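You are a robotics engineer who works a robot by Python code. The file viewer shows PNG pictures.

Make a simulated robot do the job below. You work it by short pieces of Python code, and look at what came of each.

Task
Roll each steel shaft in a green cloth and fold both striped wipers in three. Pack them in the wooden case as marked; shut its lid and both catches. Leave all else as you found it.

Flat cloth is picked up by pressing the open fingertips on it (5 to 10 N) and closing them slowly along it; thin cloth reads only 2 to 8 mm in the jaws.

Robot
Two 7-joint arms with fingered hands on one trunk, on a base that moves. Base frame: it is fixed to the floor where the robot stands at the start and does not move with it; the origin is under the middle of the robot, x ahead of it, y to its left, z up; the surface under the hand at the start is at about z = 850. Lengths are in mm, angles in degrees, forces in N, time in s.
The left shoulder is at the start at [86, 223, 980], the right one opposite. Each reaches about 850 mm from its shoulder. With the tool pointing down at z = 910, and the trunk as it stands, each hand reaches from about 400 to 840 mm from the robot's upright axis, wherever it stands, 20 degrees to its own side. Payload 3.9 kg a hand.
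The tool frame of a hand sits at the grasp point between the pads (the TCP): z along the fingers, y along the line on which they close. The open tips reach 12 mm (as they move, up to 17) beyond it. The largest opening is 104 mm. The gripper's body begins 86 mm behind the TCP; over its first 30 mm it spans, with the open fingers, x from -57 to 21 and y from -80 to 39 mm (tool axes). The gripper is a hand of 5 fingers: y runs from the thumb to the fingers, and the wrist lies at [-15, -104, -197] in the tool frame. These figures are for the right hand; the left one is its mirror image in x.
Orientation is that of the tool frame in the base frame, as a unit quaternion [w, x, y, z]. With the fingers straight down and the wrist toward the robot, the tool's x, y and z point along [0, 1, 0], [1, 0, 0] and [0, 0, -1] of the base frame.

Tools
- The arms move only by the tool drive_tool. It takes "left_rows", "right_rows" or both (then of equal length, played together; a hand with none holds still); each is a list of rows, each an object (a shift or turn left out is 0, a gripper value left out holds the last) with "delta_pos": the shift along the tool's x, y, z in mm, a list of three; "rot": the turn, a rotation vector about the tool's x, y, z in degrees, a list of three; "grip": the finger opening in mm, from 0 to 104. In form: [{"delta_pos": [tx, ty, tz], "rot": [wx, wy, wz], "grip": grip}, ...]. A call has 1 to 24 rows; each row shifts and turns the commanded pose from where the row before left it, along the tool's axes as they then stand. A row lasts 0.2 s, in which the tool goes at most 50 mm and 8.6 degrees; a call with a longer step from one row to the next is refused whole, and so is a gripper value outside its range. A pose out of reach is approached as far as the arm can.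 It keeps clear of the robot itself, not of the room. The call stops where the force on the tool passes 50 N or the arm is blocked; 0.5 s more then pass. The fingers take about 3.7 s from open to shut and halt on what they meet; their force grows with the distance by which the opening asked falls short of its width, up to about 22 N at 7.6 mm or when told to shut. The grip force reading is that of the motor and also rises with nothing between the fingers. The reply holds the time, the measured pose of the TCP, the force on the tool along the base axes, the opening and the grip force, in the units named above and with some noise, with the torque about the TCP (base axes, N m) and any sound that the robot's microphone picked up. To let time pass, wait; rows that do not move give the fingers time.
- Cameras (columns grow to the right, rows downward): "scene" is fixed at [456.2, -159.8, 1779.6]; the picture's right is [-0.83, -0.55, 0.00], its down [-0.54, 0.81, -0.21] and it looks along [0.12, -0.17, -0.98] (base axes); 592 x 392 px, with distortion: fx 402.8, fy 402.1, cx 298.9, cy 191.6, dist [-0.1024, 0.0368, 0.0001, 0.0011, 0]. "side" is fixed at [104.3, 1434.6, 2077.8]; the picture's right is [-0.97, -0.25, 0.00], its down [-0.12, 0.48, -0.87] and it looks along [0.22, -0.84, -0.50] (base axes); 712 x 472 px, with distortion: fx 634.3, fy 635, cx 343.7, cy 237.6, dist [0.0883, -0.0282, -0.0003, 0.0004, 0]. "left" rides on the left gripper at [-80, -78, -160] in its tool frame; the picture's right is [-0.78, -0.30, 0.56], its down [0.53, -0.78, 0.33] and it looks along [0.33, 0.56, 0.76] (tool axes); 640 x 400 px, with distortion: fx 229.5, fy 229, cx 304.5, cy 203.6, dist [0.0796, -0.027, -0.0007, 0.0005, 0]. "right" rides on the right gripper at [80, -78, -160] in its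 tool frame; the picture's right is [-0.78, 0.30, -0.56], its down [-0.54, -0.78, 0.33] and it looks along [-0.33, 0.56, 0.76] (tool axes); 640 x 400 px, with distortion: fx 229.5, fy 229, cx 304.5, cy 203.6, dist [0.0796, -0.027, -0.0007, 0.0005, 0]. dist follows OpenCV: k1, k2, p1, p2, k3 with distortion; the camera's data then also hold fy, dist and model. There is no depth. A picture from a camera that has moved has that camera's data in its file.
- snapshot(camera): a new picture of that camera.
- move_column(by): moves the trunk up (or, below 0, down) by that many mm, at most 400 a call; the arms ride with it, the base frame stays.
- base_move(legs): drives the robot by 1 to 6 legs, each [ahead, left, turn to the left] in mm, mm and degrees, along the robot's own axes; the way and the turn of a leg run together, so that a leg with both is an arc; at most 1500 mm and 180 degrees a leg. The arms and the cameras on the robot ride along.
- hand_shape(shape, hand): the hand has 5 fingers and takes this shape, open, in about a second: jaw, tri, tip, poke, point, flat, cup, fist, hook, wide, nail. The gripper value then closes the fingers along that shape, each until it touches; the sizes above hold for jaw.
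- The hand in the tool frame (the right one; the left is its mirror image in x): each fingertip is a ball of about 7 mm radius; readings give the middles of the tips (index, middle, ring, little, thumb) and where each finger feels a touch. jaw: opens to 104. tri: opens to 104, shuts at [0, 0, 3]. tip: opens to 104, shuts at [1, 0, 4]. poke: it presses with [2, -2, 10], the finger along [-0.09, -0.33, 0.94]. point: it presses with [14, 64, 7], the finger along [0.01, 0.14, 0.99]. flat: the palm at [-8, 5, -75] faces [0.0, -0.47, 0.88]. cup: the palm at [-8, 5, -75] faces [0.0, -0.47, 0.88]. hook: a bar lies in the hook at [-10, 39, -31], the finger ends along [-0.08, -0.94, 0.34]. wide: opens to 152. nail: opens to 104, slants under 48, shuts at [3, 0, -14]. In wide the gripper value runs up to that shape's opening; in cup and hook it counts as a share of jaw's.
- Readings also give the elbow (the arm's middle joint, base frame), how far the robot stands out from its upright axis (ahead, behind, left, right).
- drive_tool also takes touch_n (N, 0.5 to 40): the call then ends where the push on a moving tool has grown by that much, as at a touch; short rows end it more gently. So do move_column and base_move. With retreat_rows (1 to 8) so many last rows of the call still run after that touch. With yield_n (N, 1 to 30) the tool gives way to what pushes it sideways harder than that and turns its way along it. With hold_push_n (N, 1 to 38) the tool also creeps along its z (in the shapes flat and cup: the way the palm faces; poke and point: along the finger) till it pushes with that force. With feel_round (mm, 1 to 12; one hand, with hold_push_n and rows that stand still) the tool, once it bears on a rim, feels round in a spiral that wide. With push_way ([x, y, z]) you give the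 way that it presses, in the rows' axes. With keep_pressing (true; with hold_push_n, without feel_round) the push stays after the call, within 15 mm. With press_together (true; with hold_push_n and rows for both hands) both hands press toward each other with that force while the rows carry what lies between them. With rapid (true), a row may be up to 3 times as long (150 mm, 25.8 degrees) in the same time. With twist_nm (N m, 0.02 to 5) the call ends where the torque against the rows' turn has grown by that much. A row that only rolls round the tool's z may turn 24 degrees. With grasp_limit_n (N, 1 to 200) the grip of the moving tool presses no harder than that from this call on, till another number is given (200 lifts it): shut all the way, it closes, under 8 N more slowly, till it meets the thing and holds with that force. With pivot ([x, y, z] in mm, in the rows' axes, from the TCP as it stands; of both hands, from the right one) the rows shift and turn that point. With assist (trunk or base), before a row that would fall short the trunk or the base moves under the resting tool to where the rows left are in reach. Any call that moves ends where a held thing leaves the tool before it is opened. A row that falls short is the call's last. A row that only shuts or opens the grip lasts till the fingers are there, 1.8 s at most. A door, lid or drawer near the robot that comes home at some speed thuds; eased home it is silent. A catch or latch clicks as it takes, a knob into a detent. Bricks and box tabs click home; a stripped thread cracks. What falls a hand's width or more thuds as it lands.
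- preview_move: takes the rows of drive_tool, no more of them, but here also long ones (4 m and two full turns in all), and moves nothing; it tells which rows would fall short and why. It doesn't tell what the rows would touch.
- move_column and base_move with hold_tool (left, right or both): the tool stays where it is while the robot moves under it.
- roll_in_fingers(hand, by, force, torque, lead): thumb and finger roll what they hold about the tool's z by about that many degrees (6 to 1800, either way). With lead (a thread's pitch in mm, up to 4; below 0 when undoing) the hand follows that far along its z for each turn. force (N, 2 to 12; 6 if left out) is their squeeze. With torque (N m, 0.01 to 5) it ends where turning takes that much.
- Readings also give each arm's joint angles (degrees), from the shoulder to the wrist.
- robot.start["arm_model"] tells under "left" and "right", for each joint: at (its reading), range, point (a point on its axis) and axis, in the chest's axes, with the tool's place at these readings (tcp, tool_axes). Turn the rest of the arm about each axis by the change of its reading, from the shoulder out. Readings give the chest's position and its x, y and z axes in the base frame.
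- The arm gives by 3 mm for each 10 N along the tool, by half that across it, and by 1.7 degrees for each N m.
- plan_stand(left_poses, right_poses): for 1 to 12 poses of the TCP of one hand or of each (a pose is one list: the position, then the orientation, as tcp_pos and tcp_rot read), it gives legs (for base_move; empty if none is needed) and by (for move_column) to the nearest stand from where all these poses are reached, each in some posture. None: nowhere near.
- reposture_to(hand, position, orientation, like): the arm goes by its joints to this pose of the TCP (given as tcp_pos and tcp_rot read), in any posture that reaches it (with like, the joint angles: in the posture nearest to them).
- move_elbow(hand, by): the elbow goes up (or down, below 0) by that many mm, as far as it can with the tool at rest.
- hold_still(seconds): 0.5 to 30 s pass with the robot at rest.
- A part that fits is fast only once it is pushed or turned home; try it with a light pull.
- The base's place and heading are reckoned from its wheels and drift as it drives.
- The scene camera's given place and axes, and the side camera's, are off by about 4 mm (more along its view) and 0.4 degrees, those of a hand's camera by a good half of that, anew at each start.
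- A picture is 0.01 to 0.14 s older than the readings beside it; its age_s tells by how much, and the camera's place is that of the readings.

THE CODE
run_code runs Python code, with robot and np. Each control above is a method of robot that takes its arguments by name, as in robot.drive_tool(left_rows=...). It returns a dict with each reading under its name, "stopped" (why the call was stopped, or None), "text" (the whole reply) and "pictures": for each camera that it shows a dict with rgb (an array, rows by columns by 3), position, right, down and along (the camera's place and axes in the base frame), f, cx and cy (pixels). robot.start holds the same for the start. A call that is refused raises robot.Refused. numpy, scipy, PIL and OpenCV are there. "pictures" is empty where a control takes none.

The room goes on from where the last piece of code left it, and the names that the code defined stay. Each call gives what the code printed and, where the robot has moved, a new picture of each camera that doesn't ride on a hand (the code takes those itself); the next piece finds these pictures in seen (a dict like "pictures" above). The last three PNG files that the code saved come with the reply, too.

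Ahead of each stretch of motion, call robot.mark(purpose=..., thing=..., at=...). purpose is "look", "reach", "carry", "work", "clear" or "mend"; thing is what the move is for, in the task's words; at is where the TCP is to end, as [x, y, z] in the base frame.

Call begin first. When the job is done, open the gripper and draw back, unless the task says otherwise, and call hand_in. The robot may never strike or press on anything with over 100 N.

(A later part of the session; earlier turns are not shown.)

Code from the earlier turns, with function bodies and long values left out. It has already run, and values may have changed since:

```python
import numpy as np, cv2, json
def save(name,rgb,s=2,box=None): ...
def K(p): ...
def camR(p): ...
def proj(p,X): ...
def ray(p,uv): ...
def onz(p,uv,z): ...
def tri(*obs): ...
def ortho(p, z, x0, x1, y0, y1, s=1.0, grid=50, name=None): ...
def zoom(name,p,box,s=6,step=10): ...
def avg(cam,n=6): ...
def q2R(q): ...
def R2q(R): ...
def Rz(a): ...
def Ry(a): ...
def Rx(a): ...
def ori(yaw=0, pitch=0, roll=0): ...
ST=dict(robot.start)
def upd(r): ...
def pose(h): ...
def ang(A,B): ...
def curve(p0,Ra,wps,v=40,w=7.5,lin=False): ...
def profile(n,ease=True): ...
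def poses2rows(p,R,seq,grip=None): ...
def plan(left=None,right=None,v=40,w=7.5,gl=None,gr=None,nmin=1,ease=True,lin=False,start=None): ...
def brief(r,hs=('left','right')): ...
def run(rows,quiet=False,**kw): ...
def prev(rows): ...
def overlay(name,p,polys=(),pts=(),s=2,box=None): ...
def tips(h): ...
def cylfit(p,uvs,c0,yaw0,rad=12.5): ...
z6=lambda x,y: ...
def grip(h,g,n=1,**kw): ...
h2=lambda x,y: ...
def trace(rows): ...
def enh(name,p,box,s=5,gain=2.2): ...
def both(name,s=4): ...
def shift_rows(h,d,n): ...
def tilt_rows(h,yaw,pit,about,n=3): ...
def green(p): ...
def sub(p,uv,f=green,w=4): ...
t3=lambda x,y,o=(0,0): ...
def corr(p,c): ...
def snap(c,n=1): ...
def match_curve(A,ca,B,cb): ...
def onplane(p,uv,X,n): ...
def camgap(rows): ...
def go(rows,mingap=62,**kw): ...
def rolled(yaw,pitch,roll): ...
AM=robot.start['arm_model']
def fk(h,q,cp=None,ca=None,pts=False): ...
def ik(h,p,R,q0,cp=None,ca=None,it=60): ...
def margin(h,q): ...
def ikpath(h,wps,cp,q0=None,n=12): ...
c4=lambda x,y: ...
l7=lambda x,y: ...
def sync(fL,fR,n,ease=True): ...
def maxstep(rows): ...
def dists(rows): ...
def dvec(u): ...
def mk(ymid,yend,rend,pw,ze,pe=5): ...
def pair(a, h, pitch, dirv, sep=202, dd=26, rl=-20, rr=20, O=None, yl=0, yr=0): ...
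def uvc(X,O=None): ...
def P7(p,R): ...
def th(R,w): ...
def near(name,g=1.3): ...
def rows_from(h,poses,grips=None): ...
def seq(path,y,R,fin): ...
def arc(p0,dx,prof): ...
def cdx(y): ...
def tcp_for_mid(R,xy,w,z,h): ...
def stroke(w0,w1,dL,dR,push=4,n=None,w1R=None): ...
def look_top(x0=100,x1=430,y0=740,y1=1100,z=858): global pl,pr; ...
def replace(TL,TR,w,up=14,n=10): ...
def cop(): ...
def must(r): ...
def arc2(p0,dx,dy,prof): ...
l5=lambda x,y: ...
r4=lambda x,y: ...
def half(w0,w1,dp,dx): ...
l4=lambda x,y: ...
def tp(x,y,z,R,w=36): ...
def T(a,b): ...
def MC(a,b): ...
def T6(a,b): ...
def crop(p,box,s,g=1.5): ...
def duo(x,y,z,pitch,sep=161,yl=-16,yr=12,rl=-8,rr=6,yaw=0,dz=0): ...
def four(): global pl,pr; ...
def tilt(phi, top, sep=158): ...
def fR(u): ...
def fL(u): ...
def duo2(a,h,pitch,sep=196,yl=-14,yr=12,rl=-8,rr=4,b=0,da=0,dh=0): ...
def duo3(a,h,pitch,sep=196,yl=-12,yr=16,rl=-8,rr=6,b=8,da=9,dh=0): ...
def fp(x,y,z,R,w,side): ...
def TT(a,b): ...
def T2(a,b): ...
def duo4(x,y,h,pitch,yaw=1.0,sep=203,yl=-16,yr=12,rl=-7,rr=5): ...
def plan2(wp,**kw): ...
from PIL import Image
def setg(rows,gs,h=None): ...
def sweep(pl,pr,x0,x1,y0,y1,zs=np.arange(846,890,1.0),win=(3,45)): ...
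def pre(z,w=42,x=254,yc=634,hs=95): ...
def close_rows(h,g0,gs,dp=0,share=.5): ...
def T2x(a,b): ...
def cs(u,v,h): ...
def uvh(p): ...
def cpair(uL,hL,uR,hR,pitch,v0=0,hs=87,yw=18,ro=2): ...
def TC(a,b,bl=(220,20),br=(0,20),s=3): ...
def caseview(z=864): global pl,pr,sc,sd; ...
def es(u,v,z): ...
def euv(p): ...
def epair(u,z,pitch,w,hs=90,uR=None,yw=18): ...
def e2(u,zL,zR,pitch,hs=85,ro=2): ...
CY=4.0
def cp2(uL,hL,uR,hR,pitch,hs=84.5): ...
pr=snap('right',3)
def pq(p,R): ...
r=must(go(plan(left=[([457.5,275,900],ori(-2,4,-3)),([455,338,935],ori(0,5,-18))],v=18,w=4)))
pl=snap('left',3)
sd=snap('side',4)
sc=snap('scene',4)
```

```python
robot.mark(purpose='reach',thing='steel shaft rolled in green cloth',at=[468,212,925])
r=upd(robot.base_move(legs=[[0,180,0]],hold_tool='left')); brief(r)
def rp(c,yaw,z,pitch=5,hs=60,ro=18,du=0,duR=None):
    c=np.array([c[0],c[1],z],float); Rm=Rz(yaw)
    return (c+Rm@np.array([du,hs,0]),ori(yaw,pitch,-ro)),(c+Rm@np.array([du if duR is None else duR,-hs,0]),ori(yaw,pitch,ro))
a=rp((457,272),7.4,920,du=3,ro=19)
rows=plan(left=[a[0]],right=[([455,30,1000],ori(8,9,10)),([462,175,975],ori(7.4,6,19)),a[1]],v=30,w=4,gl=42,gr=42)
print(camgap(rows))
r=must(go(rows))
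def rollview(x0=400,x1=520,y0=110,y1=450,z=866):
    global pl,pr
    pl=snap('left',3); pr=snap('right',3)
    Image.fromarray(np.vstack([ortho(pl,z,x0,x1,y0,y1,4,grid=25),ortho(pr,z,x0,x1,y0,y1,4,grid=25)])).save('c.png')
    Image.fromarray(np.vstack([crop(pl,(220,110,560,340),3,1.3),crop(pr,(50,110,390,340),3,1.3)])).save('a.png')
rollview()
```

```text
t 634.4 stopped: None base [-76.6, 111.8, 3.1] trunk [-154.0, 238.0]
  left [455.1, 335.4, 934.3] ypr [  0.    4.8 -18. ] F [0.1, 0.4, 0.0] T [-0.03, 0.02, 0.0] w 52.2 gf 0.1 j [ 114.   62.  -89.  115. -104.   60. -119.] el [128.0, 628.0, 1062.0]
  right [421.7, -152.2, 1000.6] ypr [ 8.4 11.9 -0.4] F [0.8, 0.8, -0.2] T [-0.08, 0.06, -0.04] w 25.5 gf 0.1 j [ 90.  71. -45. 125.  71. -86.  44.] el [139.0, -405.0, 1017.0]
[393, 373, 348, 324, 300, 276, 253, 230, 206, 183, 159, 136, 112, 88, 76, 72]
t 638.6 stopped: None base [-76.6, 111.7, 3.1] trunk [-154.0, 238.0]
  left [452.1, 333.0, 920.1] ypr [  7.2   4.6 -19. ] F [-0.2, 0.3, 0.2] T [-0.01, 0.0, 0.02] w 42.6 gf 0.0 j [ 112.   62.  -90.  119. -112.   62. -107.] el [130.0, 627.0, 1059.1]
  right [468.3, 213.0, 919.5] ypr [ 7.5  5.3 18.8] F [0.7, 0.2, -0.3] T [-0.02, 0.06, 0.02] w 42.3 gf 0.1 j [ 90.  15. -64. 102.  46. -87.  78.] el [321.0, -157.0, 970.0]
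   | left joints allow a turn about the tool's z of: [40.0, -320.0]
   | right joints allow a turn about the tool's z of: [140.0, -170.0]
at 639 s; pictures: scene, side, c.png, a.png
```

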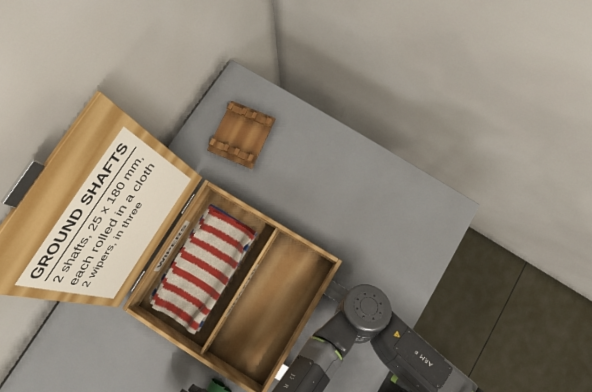

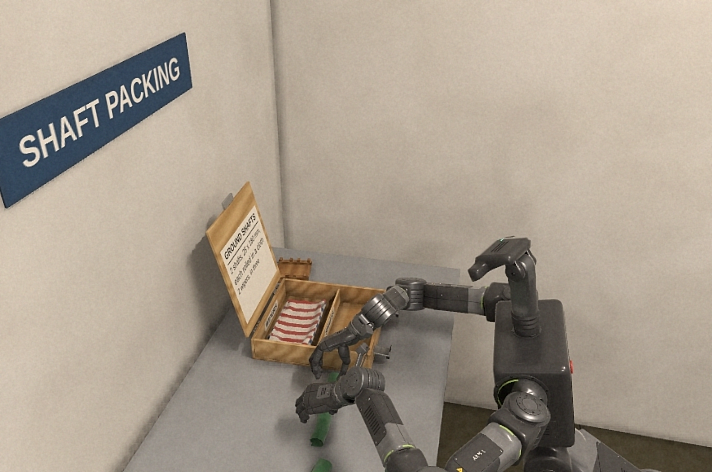

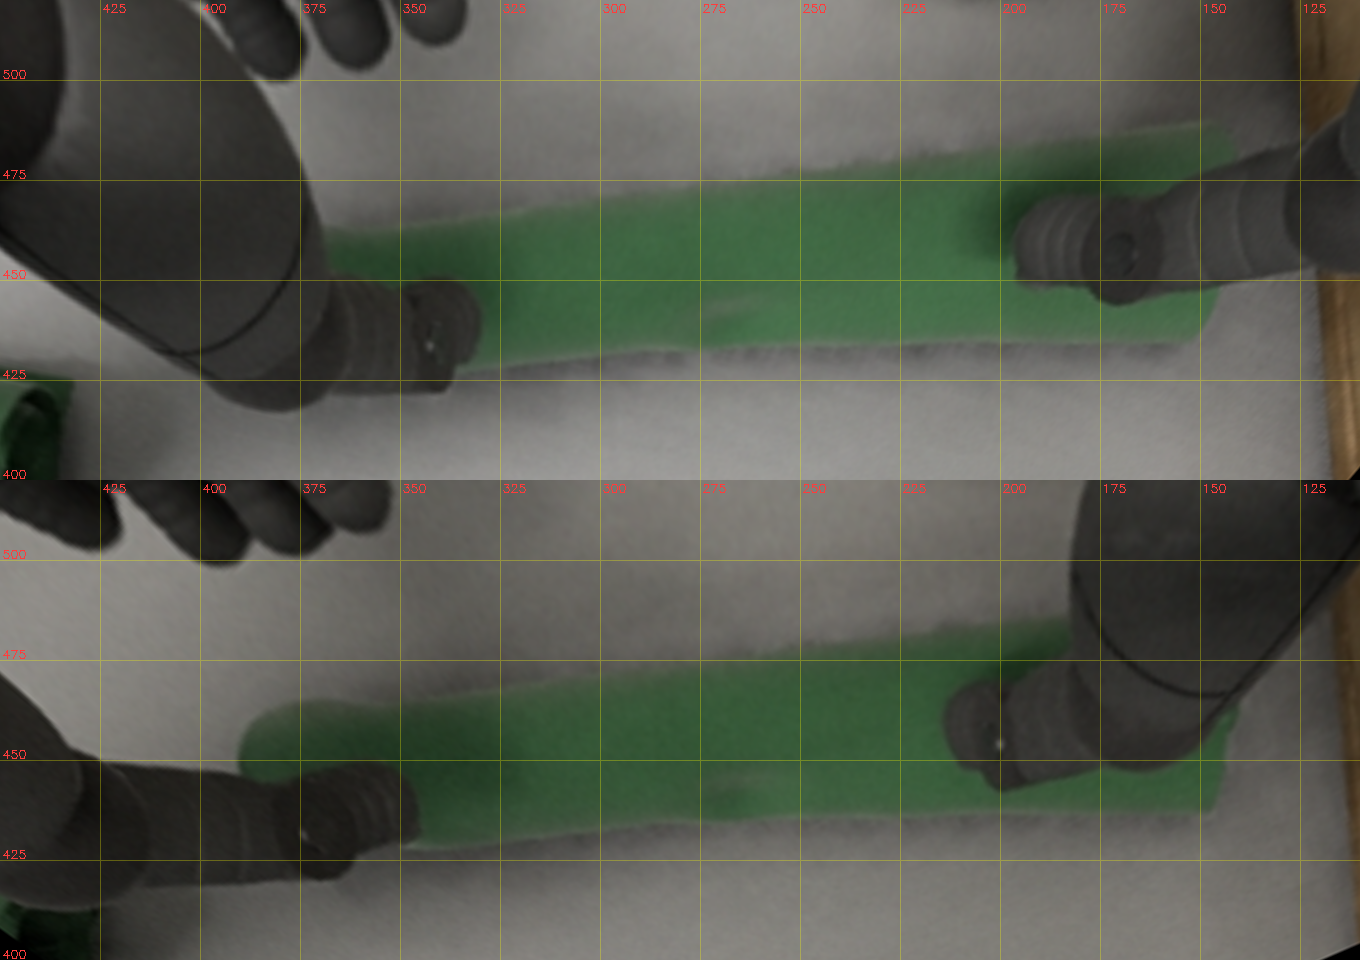

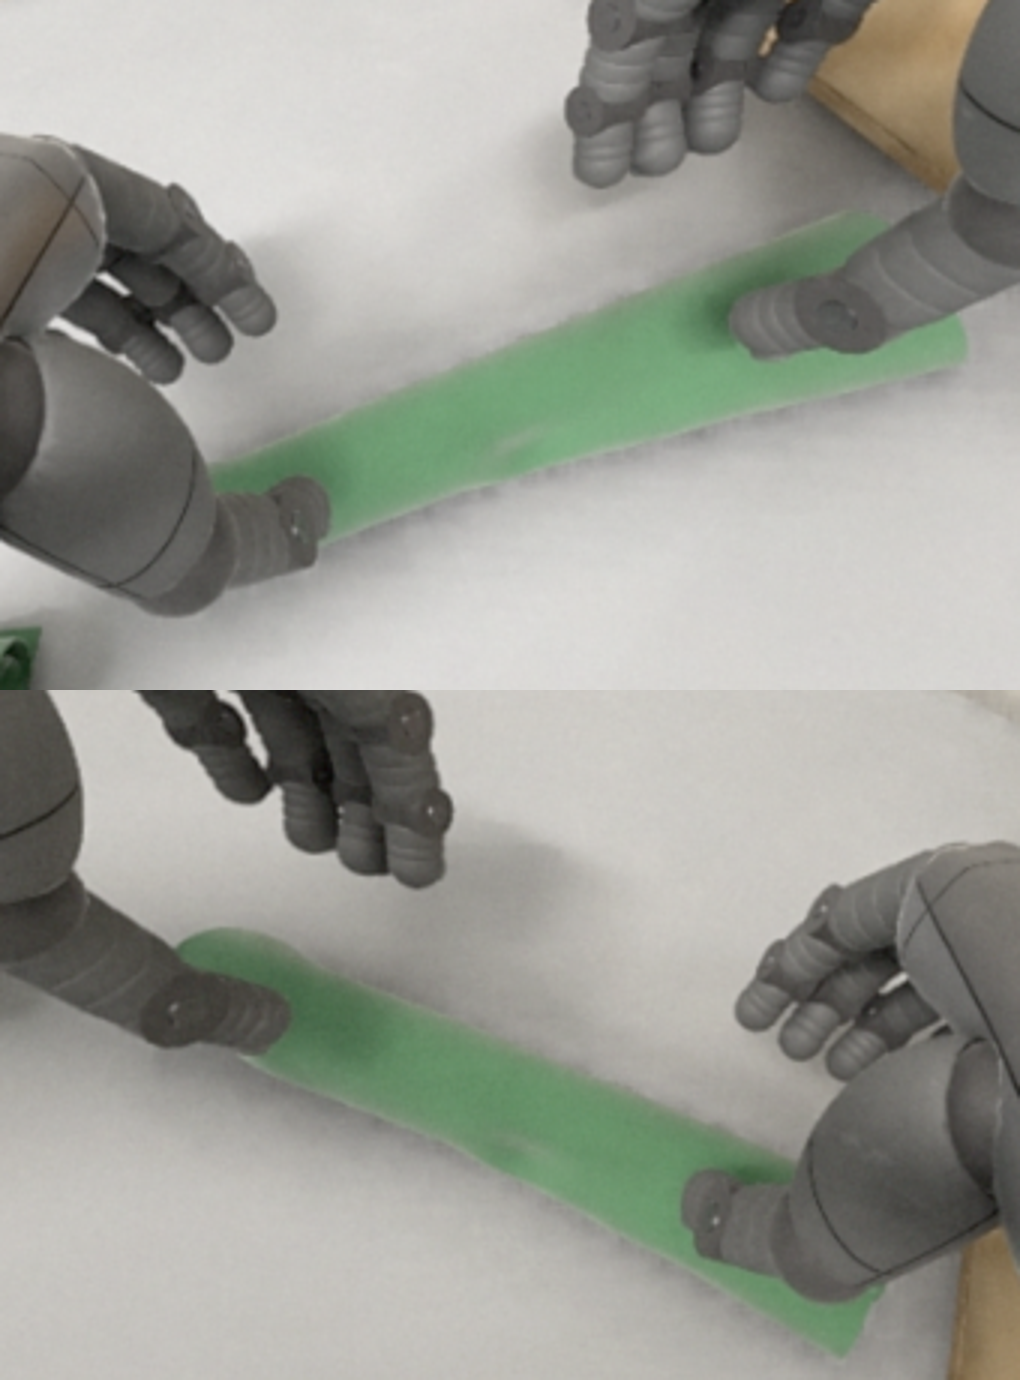

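```python
robot.mark(purpose='reach',thing='steel shaft rolled in green cloth',at=[470,212,867])
r=upd(robot.move_elbow(hand='right',by=50)); brief(r,['right'])
a=rp((458.5,272),7.2,890,pitch=9,du=4.5,ro=18.5); b=rp((458.5,272),7.2,867.3,pitch=10,du=4,ro=18.5)
rows=plan2([a,b],v=12,w=3)
print(camgap(rows)); print([l for l in robot.preview_move(**rows)['text'].split('\n')])
```

```text
t 639.6 stopped: None base [-76.6, 111.7, 3.1] trunk [-154.0, 238.0]
  right [468.5, 212.9, 919.3] ypr [ 7.4  5.2 18.9] F [0.9, 0.3, 0.0] T [-0.06, 0.1, 0.02] w 42.3 gf 0.1 j [100.  18. -77. 102.  53. -78.  85.] el [322.0, -175.0, 1024.0]
[73, 72, 70, 69, 69, 69, 69]
['every row is in reach', 'left fingertips at the last pose, as now bent (base frame): [[484.0, 329.0, 871.0], [483.0, 345.0, 865.0], [482.0, 361.0, 863.0], [479.0, 380.0, 871.0], [428.0, 327.0, 860.0]]', 'right fingertips at the last pose, as now bent (base frame): [[496.0, 223.0, 871.0], [499.0, 208.0, 865.0], [503.0, 190.0, 864.0], [506.0, 174.0, 871.0], [442.0, 210.0, 860.0]]']
at 640 s; pictures: scene, side
```

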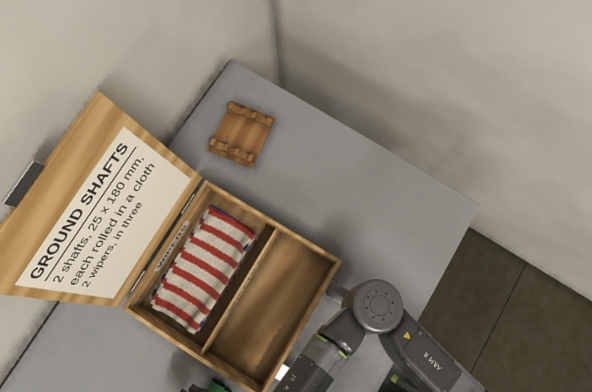

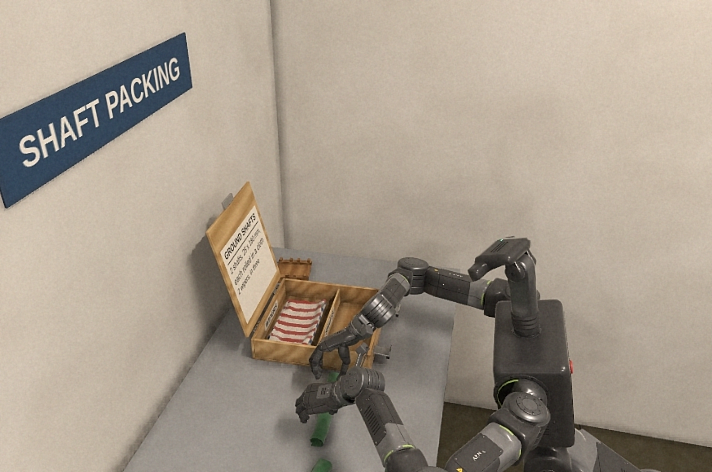

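```python
a=rp((458.5,272),7.2,890,pitch=5.5,du=4.5,ro=18.5); b=rp((458.5,272),7.2,867,pitch=5.5,du=4,ro=18.5)
r=must(go(plan2([a,b],v=12,w=3)))
print(tips('left').round(1),tips('right').round(1))
rollview()
```

```text
t 641.4 stopped: None base [-76.6, 111.7, 3.1] trunk [-154.0, 238.0]
  left [454.9, 331.9, 867.0] ypr [  7.    5.8 -18.6] F [0.0, 0.1, 0.0] T [-0.01, 0.0, 0.02] w 42.6 gf 0.0 j [ 106.   62.  -92.  120. -122.   58. -102.] el [131.0, 628.0, 1037.0]
  right [469.7, 213.2, 868.2] ypr [ 7.1  5.5 18.4] F [0.6, -0.2, -0.3] T [0.05, 0.03, 0.04] w 42.3 gf 0.0 j [ 96.  19. -81. 104.  47. -75.  88.] el [321.0, -177.0, 998.0]
   | left joints allow a turn about the tool's z of: [40.0, -310.0]
   | right joints allow a turn about the tool's z of: [120.0, -200.0]
[[483.5 328.3 867.9]
 [482.1 344.2 862.8]
 [481.8 360.3 860.6]
 [479.6 380.2 868.3]
 [426.5 327.6 861.4]] [[496.7 223.2 868. ]
 [498.5 207.4 863.2]
 [502.8 190.4 862.3]
 [505.8 173.5 869.3]
 [441.1 210.  861.9]]
at 641 s; pictures: scene, side, c.png, a.png
```

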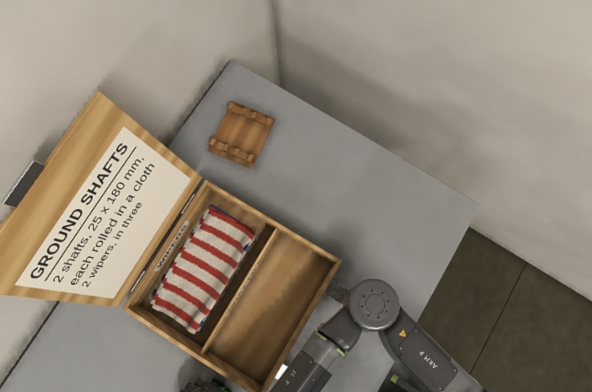

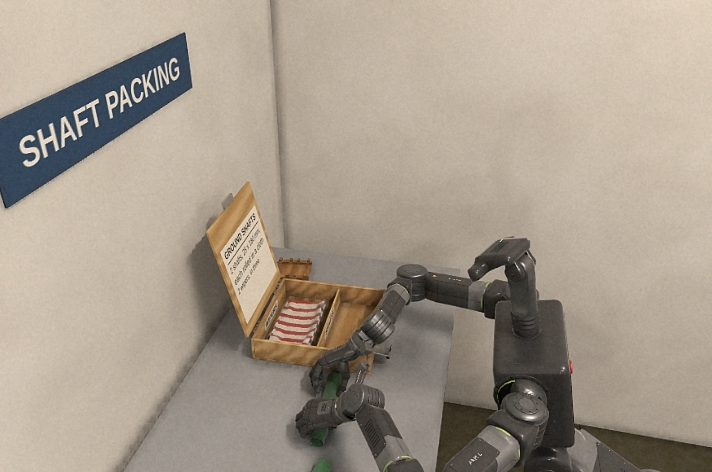

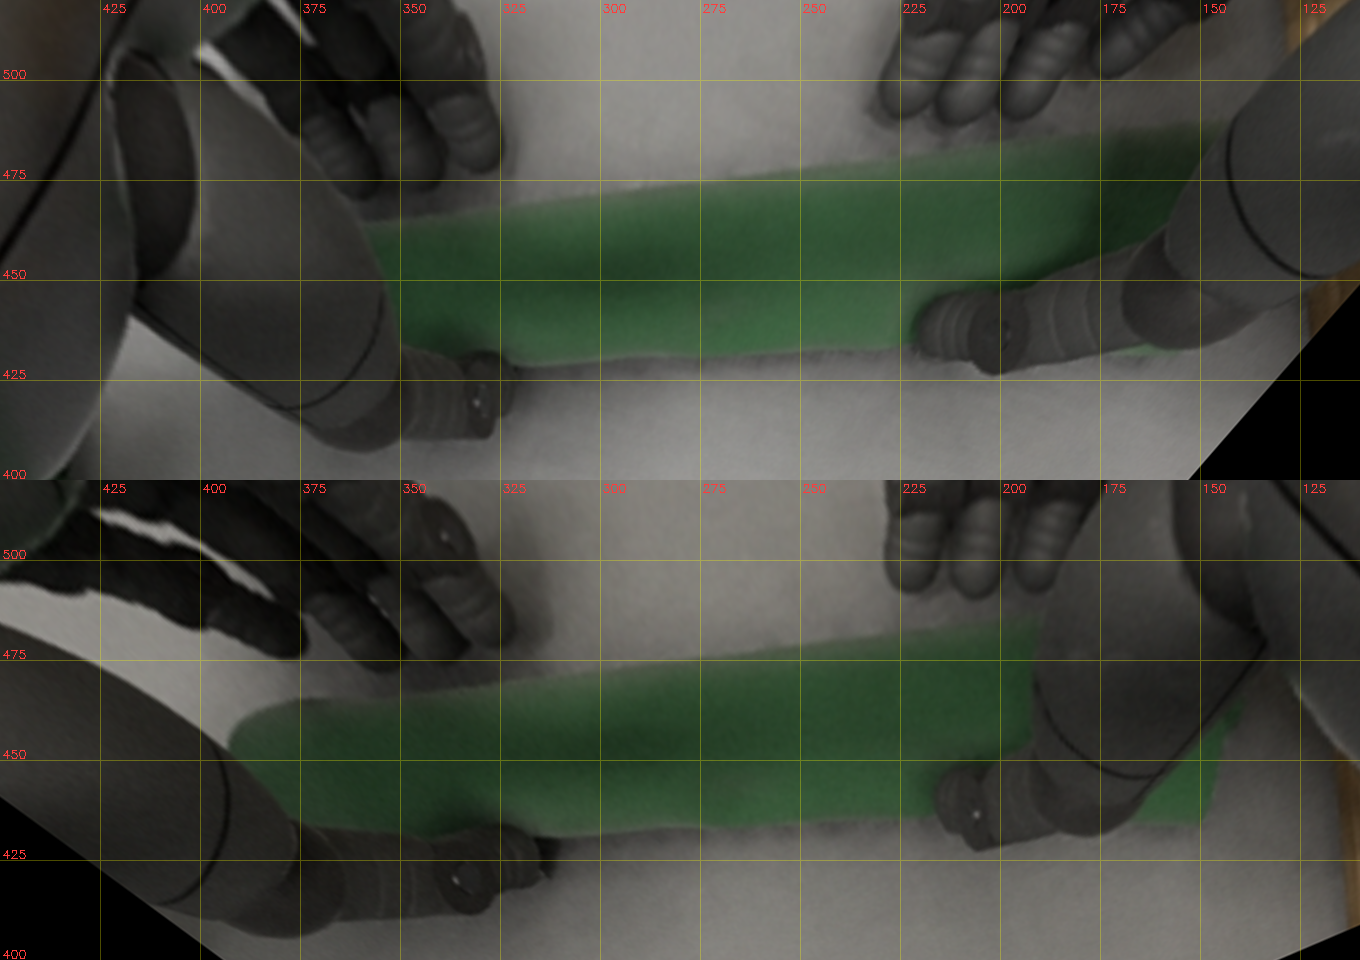

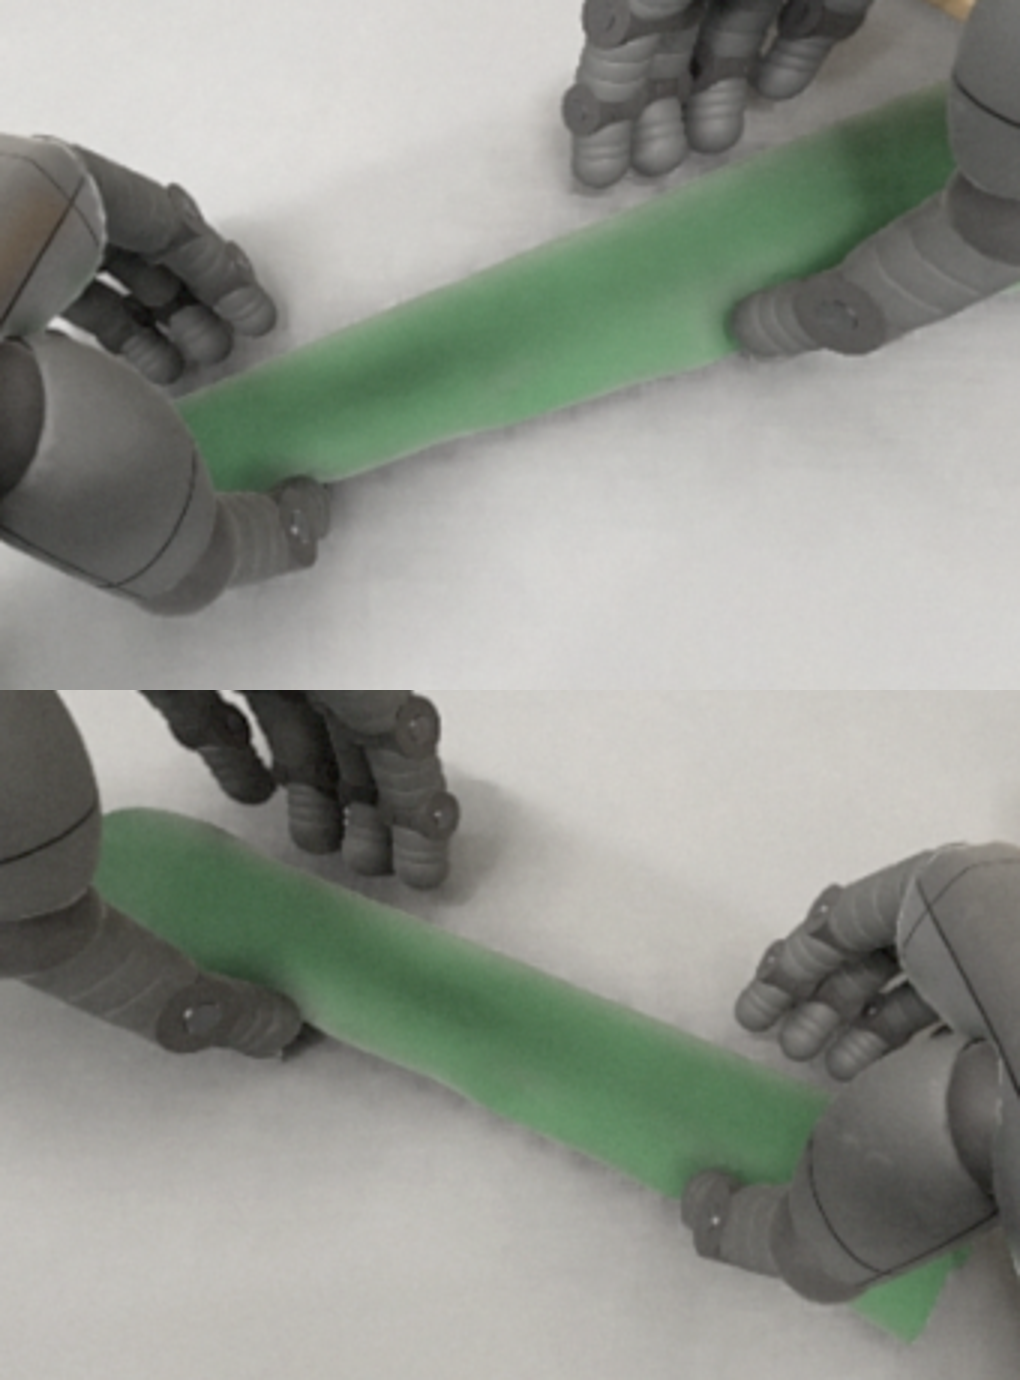

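```python
b=rp((457.5,272),7.2,866.3,pitch=5.5,du=3.5,ro=18.5)
rows=plan2([b],v=2,w=3,nmin=5,ease=False); setg(rows,[36,30,24,12,0])
r=go(rows,grasp_limit_n=200)
r=upd(robot.hold_still(seconds=0.5)); brief(r)
print(tips('left').round(1),tips('right').round(1))
robot.mark(purpose='carry',thing='steel shaft rolled in green cloth',at=[454,332,888])
r=must(go(plan2([rp((457.5,272),7.2,888,pitch=6,du=3.5,ro=18.5)],v=7,w=3,nmin=3)))
r=upd(robot.hold_still(seconds=0.5)); brief(r)
rollview(z=885); sd=snap('side',3)
Image.fromarray(crop(sd,(280,350,380,472),8,1.3)).save('b.png')
```

```text
t 642.8 stopped: None base [-76.5, 111.7, 3.1] trunk [-154.0, 238.0]
  left [453.8, 332.0, 866.6] ypr [  7.4   5.8 -18.6] F [0.3, 0.6, 1.7] T [-0.02, 0.03, -0.14] w 22.3 gf 21.9 j [ 106.   62.  -92.  121. -122.   58. -102.] el [131.0, 628.0, 1037.0]
  right [468.4, 212.6, 867.2] ypr [ 7.2  5.5 18.3] F [1.6, 0.1, 2.0] T [0.01, 0.05, 0.08] w 23.2 gf 22.2 j [ 96.  19. -81. 104.  46. -75.  88.] el [321.0, -178.0, 997.0]
   | left joints allow a turn about the tool's z of: [40.0, -310.0]
   | right joints allow a turn about the tool's z of: [120.0, -210.0]
t 643.4 stopped: None base [-76.6, 111.7, 3.1] trunk [-154.0, 238.0]
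  left [453.7, 332.1, 866.7] ypr [  7.4   5.7 -18.7] F [0.2, 0.4, 1.7] T [-0.03, 0.02, -0.15] w 22.1 gf 22.2 j [ 106.   62.  -92.  120. -122.   58. -102.] el [131.0, 628.0, 1037.0]
  right [468.5, 212.7, 867.1] ypr [ 7.2  5.5 18.5] F [1.4, -0.5, 1.9] T [0.02, 0.01, 0.07] w 22.8 gf 21.9 j [ 96.  19. -81. 104.  46. -75.  88.] el [321.0, -178.0, 997.0]
   | left_mean force: [0.3, 0.37, 1.72]
   | right_mean force: [1.29, 0.35, 1.96]
[[475.3 328.1 866.7]
 [473.3 344.7 860.9]
 [471.1 360.3 859.5]
 [462.8 378.9 865.6]
 [434.9 329.  861.9]] [[487.8 222.1 867.1]
 [490.6 206.1 861.9]
 [491.8 189.1 858.9]
 [488.8 170.8 866.4]
 [450.  211.4 862.7]]
t 645.3 stopped: None base [-76.6, 111.7, 3.1] trunk [-154.0, 238.0]
  left [454.4, 332.0, 887.2] ypr [  7.4   5.8 -18.7] F [-0.6, 1.7, -3.5] T [-0.06, 0.03, -0.15] w 20.0 gf 21.8 j [ 109.   62.  -92.  120. -119.   59. -103.] el [130.0, 626.9, 1048.0]
  right [468.8, 212.8, 887.4] ypr [ 7.4  5.8 18.7] F [1.7, -1.3, -3.0] T [0.04, 0.07, 0.1] w 22.1 gf 22.6 j [ 97.  19. -79. 104.  48. -76.  87.] el [321.0, -178.0, 1007.0]
   | left_touch: [[-6.0, 13.4, 5.1], -, -, -, -]
   | left joints allow a turn about the tool's z of: [40.0, -310.0]
   | right joints allow a turn about the tool's z of: [120.0, -200.0]
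t 646.0 stopped: None base [-76.6, 111.7, 3.1] trunk [-154.0, 238.0]
  left [453.6, 331.6, 886.6] ypr [  7.4   5.7 -18.7] F [-0.5, 0.6, -3.5] T [-0.05, 0.03, -0.16] w 20.0 gf 22.0 j [ 109.   62.  -92.  120. -119.   59. -103.] el [130.0, 626.9, 1048.0]
  right [468.3, 212.8, 887.1] ypr [ 7.5  5.7 18.7] F [1.3, 0.1, -3.4] T [-0.03, 0.06, 0.07] w 22.1 gf 22.2 j [ 97.  19. -79. 104.  48. -76.  87.] el [321.0, -178.0, 1007.0]
   | left_mean force: [-0.46, 0.56, -3.66]
   | left_touch: [[-5.6, 12.3, 5.1], -, -, -, -]
   | right_mean force: [1.17, -0.19, -3.36]
at 646 s; pictures: scene, side, c.png, a.png, b.png
```

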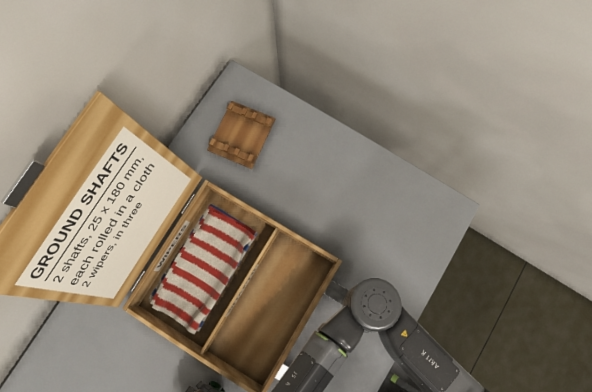

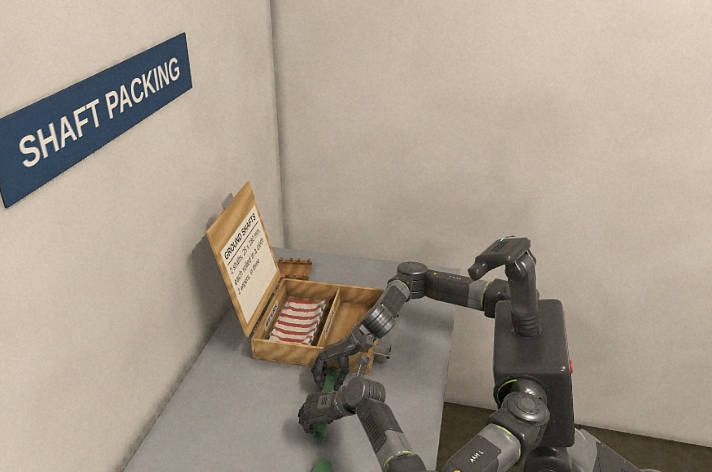

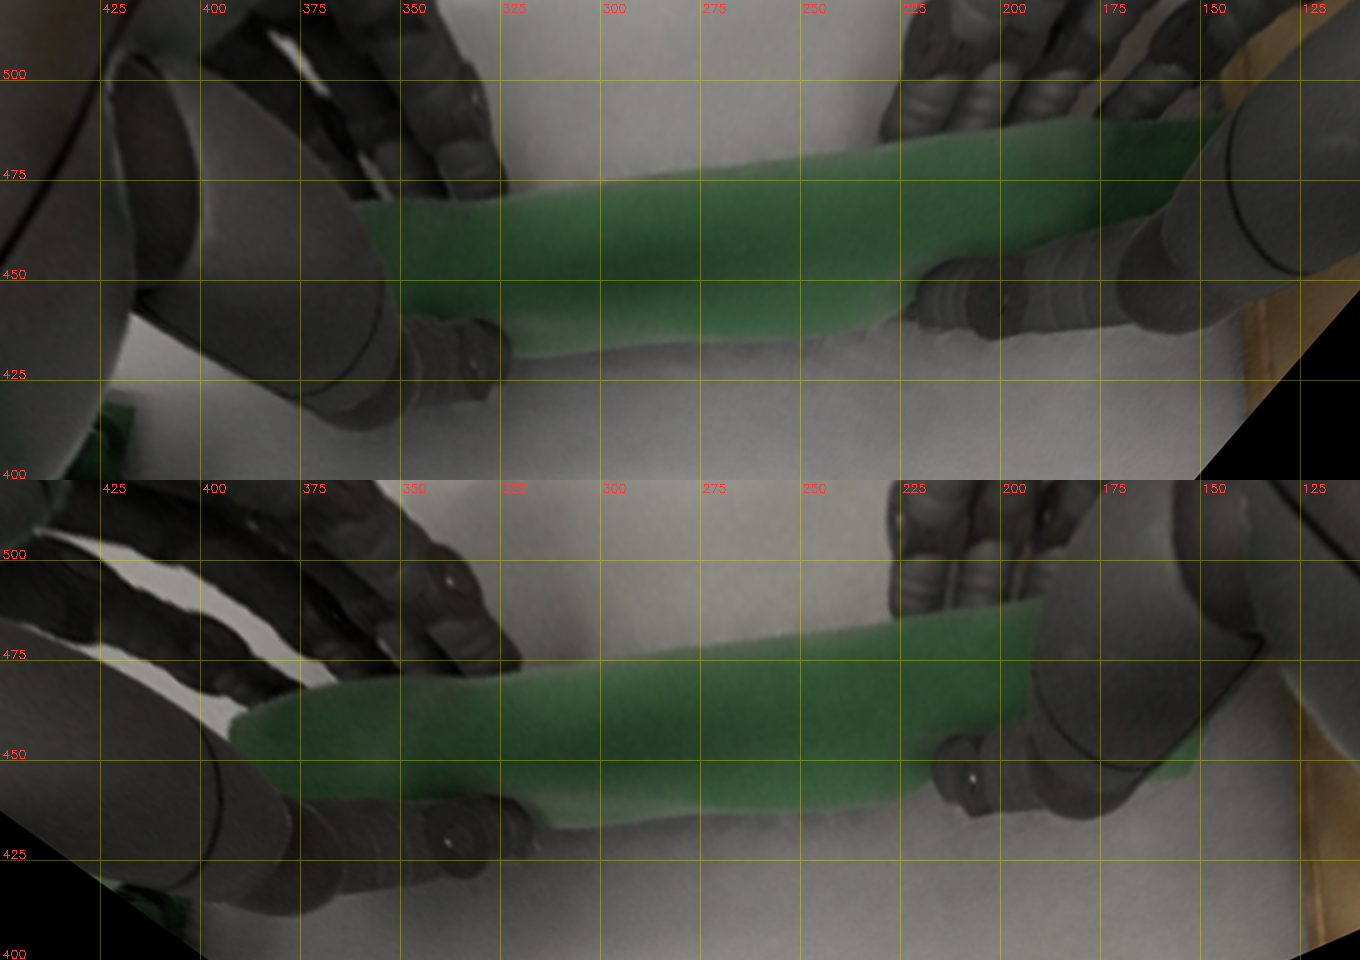

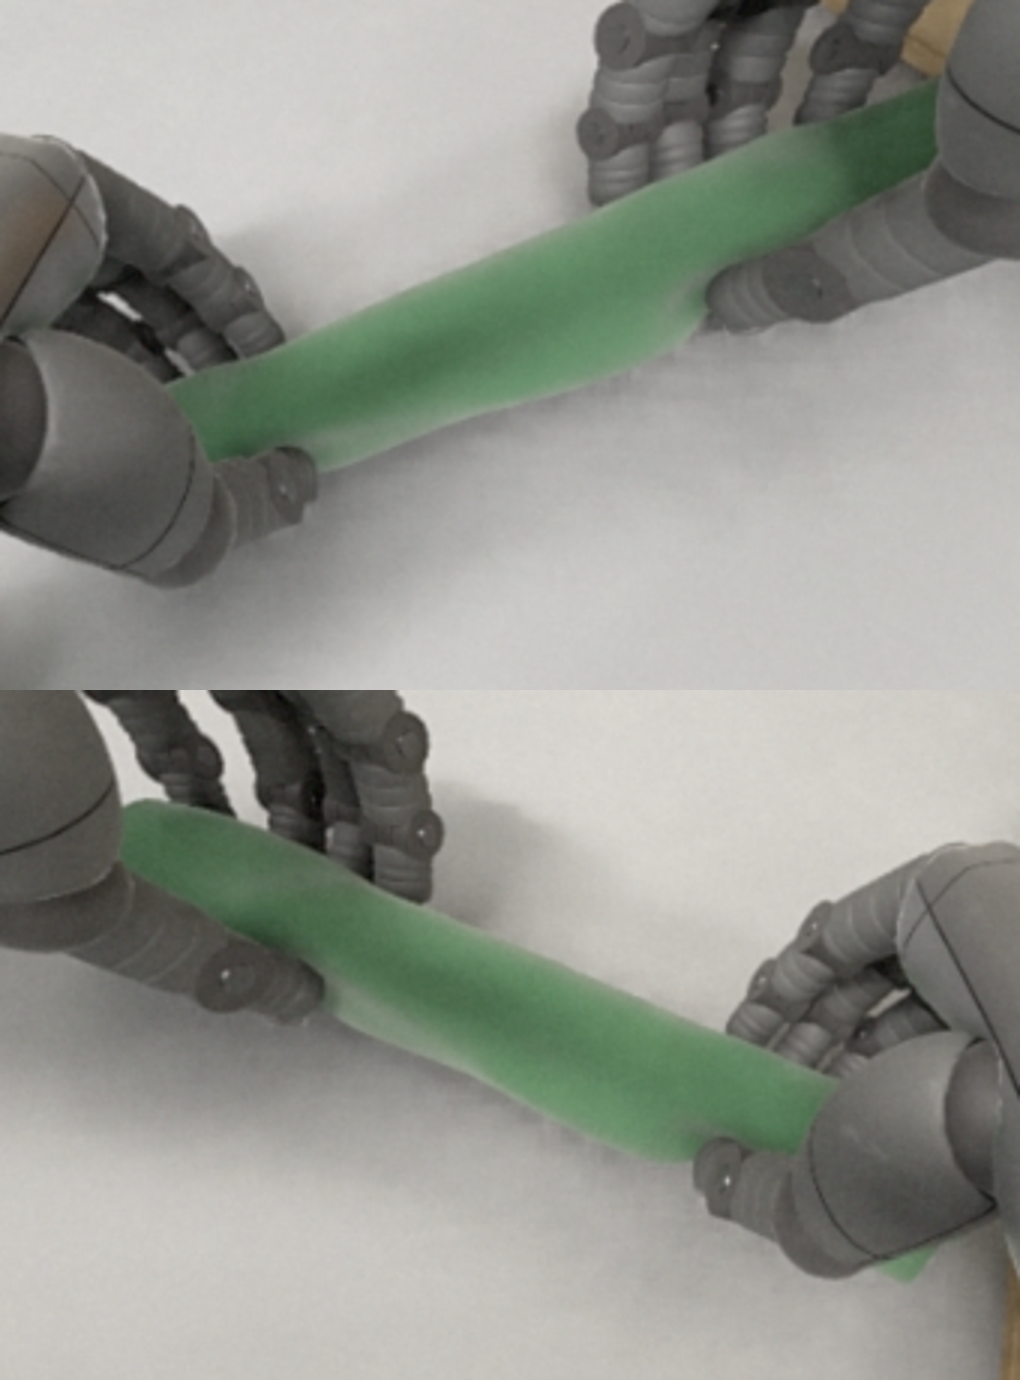

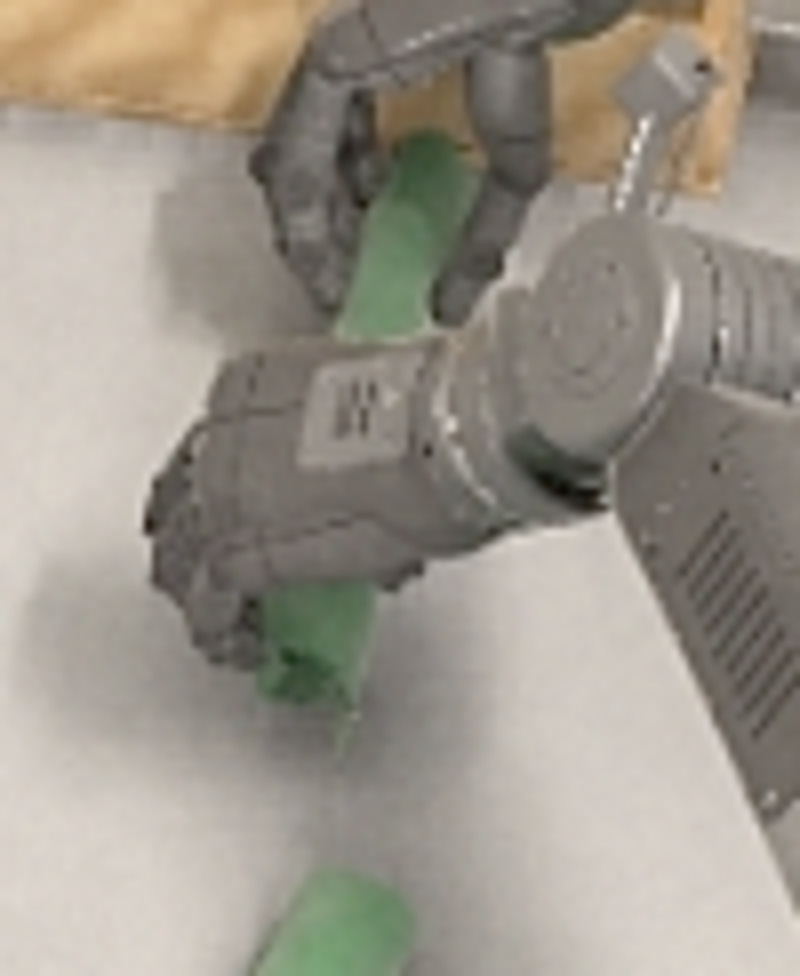

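```python
def cr(u,h,pitch,v=0,ro=18.5,yaw=None,hs=60):
    c=cs(u,v,h); return rp(c[:2],CY if yaw is None else yaw,c[2],pitch=pitch,ro=ro,hs=hs)
wp=[rp((462,270),7,945,pitch=7,du=3.5,ro=18.5),rp((470,235),6.5,988,pitch=9,du=3.5,ro=18.5),cr(-62,128,13,v=90,yaw=5),cr(-52,112,16,v=8),cr(-48,78,18,v=3)]
rows=plan2(wp,v=22,w=3)
print(camgap(rows),len(rows['left_rows']))
robot.mark(purpose='carry',thing='steel shaft rolled in green cloth',at=[float(x) for x in wp[-1][0][0]])
r=must(go(rows))
def bayview():
    global pl,pr,sd,sc
    pl=snap('left',2); pr=snap('right',2); sd=snap('side',3); sc=snap('scene',3)
    Image.fromarray(np.vstack([crop(pl,(200,100,600,370),3,1.3),crop(pr,(10,100,410,370),3,1.3)])).save('a.png')
    Image.fromarray(np.hstack([crop(sd,(270,250,410,390),6,1.1),crop(sc,(165,182,365,392),4,1.1)])).save('b.png')
bayview()
```

```text
[70, 70, 70, 70, 70, 70, 70, 70, 70, 70, 69, 69, 69, 69, 69, 69, 69, 69, 69, 69, 69, 69] 22
t 651.7 stopped: None base [-76.6, 111.7, 3.1] trunk [-148.0, 243.0]
  left [503.5, 14.8, 936.6] ypr [  4.   18.1 -18.4] F [-0.5, -1.6, -4.1] T [0.0, 0.0, -0.13] w 19.3 gf 22.3 j [ 115.    8.  -94.   98. -135.   73.  -76.] el [297.0, 382.0, 1092.0]
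  right [510.8, -105.0, 937.0] ypr [ 4.1 18.  18.5] F [0.5, 1.5, -3.2] T [0.04, -0.05, 0.07] w 19.3 gf 22.6 j [ 91.  69. -65. 116.  64. -54.  55.] el [152.0, -399.0, 1003.0]
   | left_touch: [[-4.9, 11.0, 4.9], -, -, -, -]
   | left joints allow a turn about the tool's z of: [60.0, -100.0]
   | right joints allow a turn about the tool's z of: [130.0, -200.0]
at 652 s; pictures: scene, side, a.png, b.png
```

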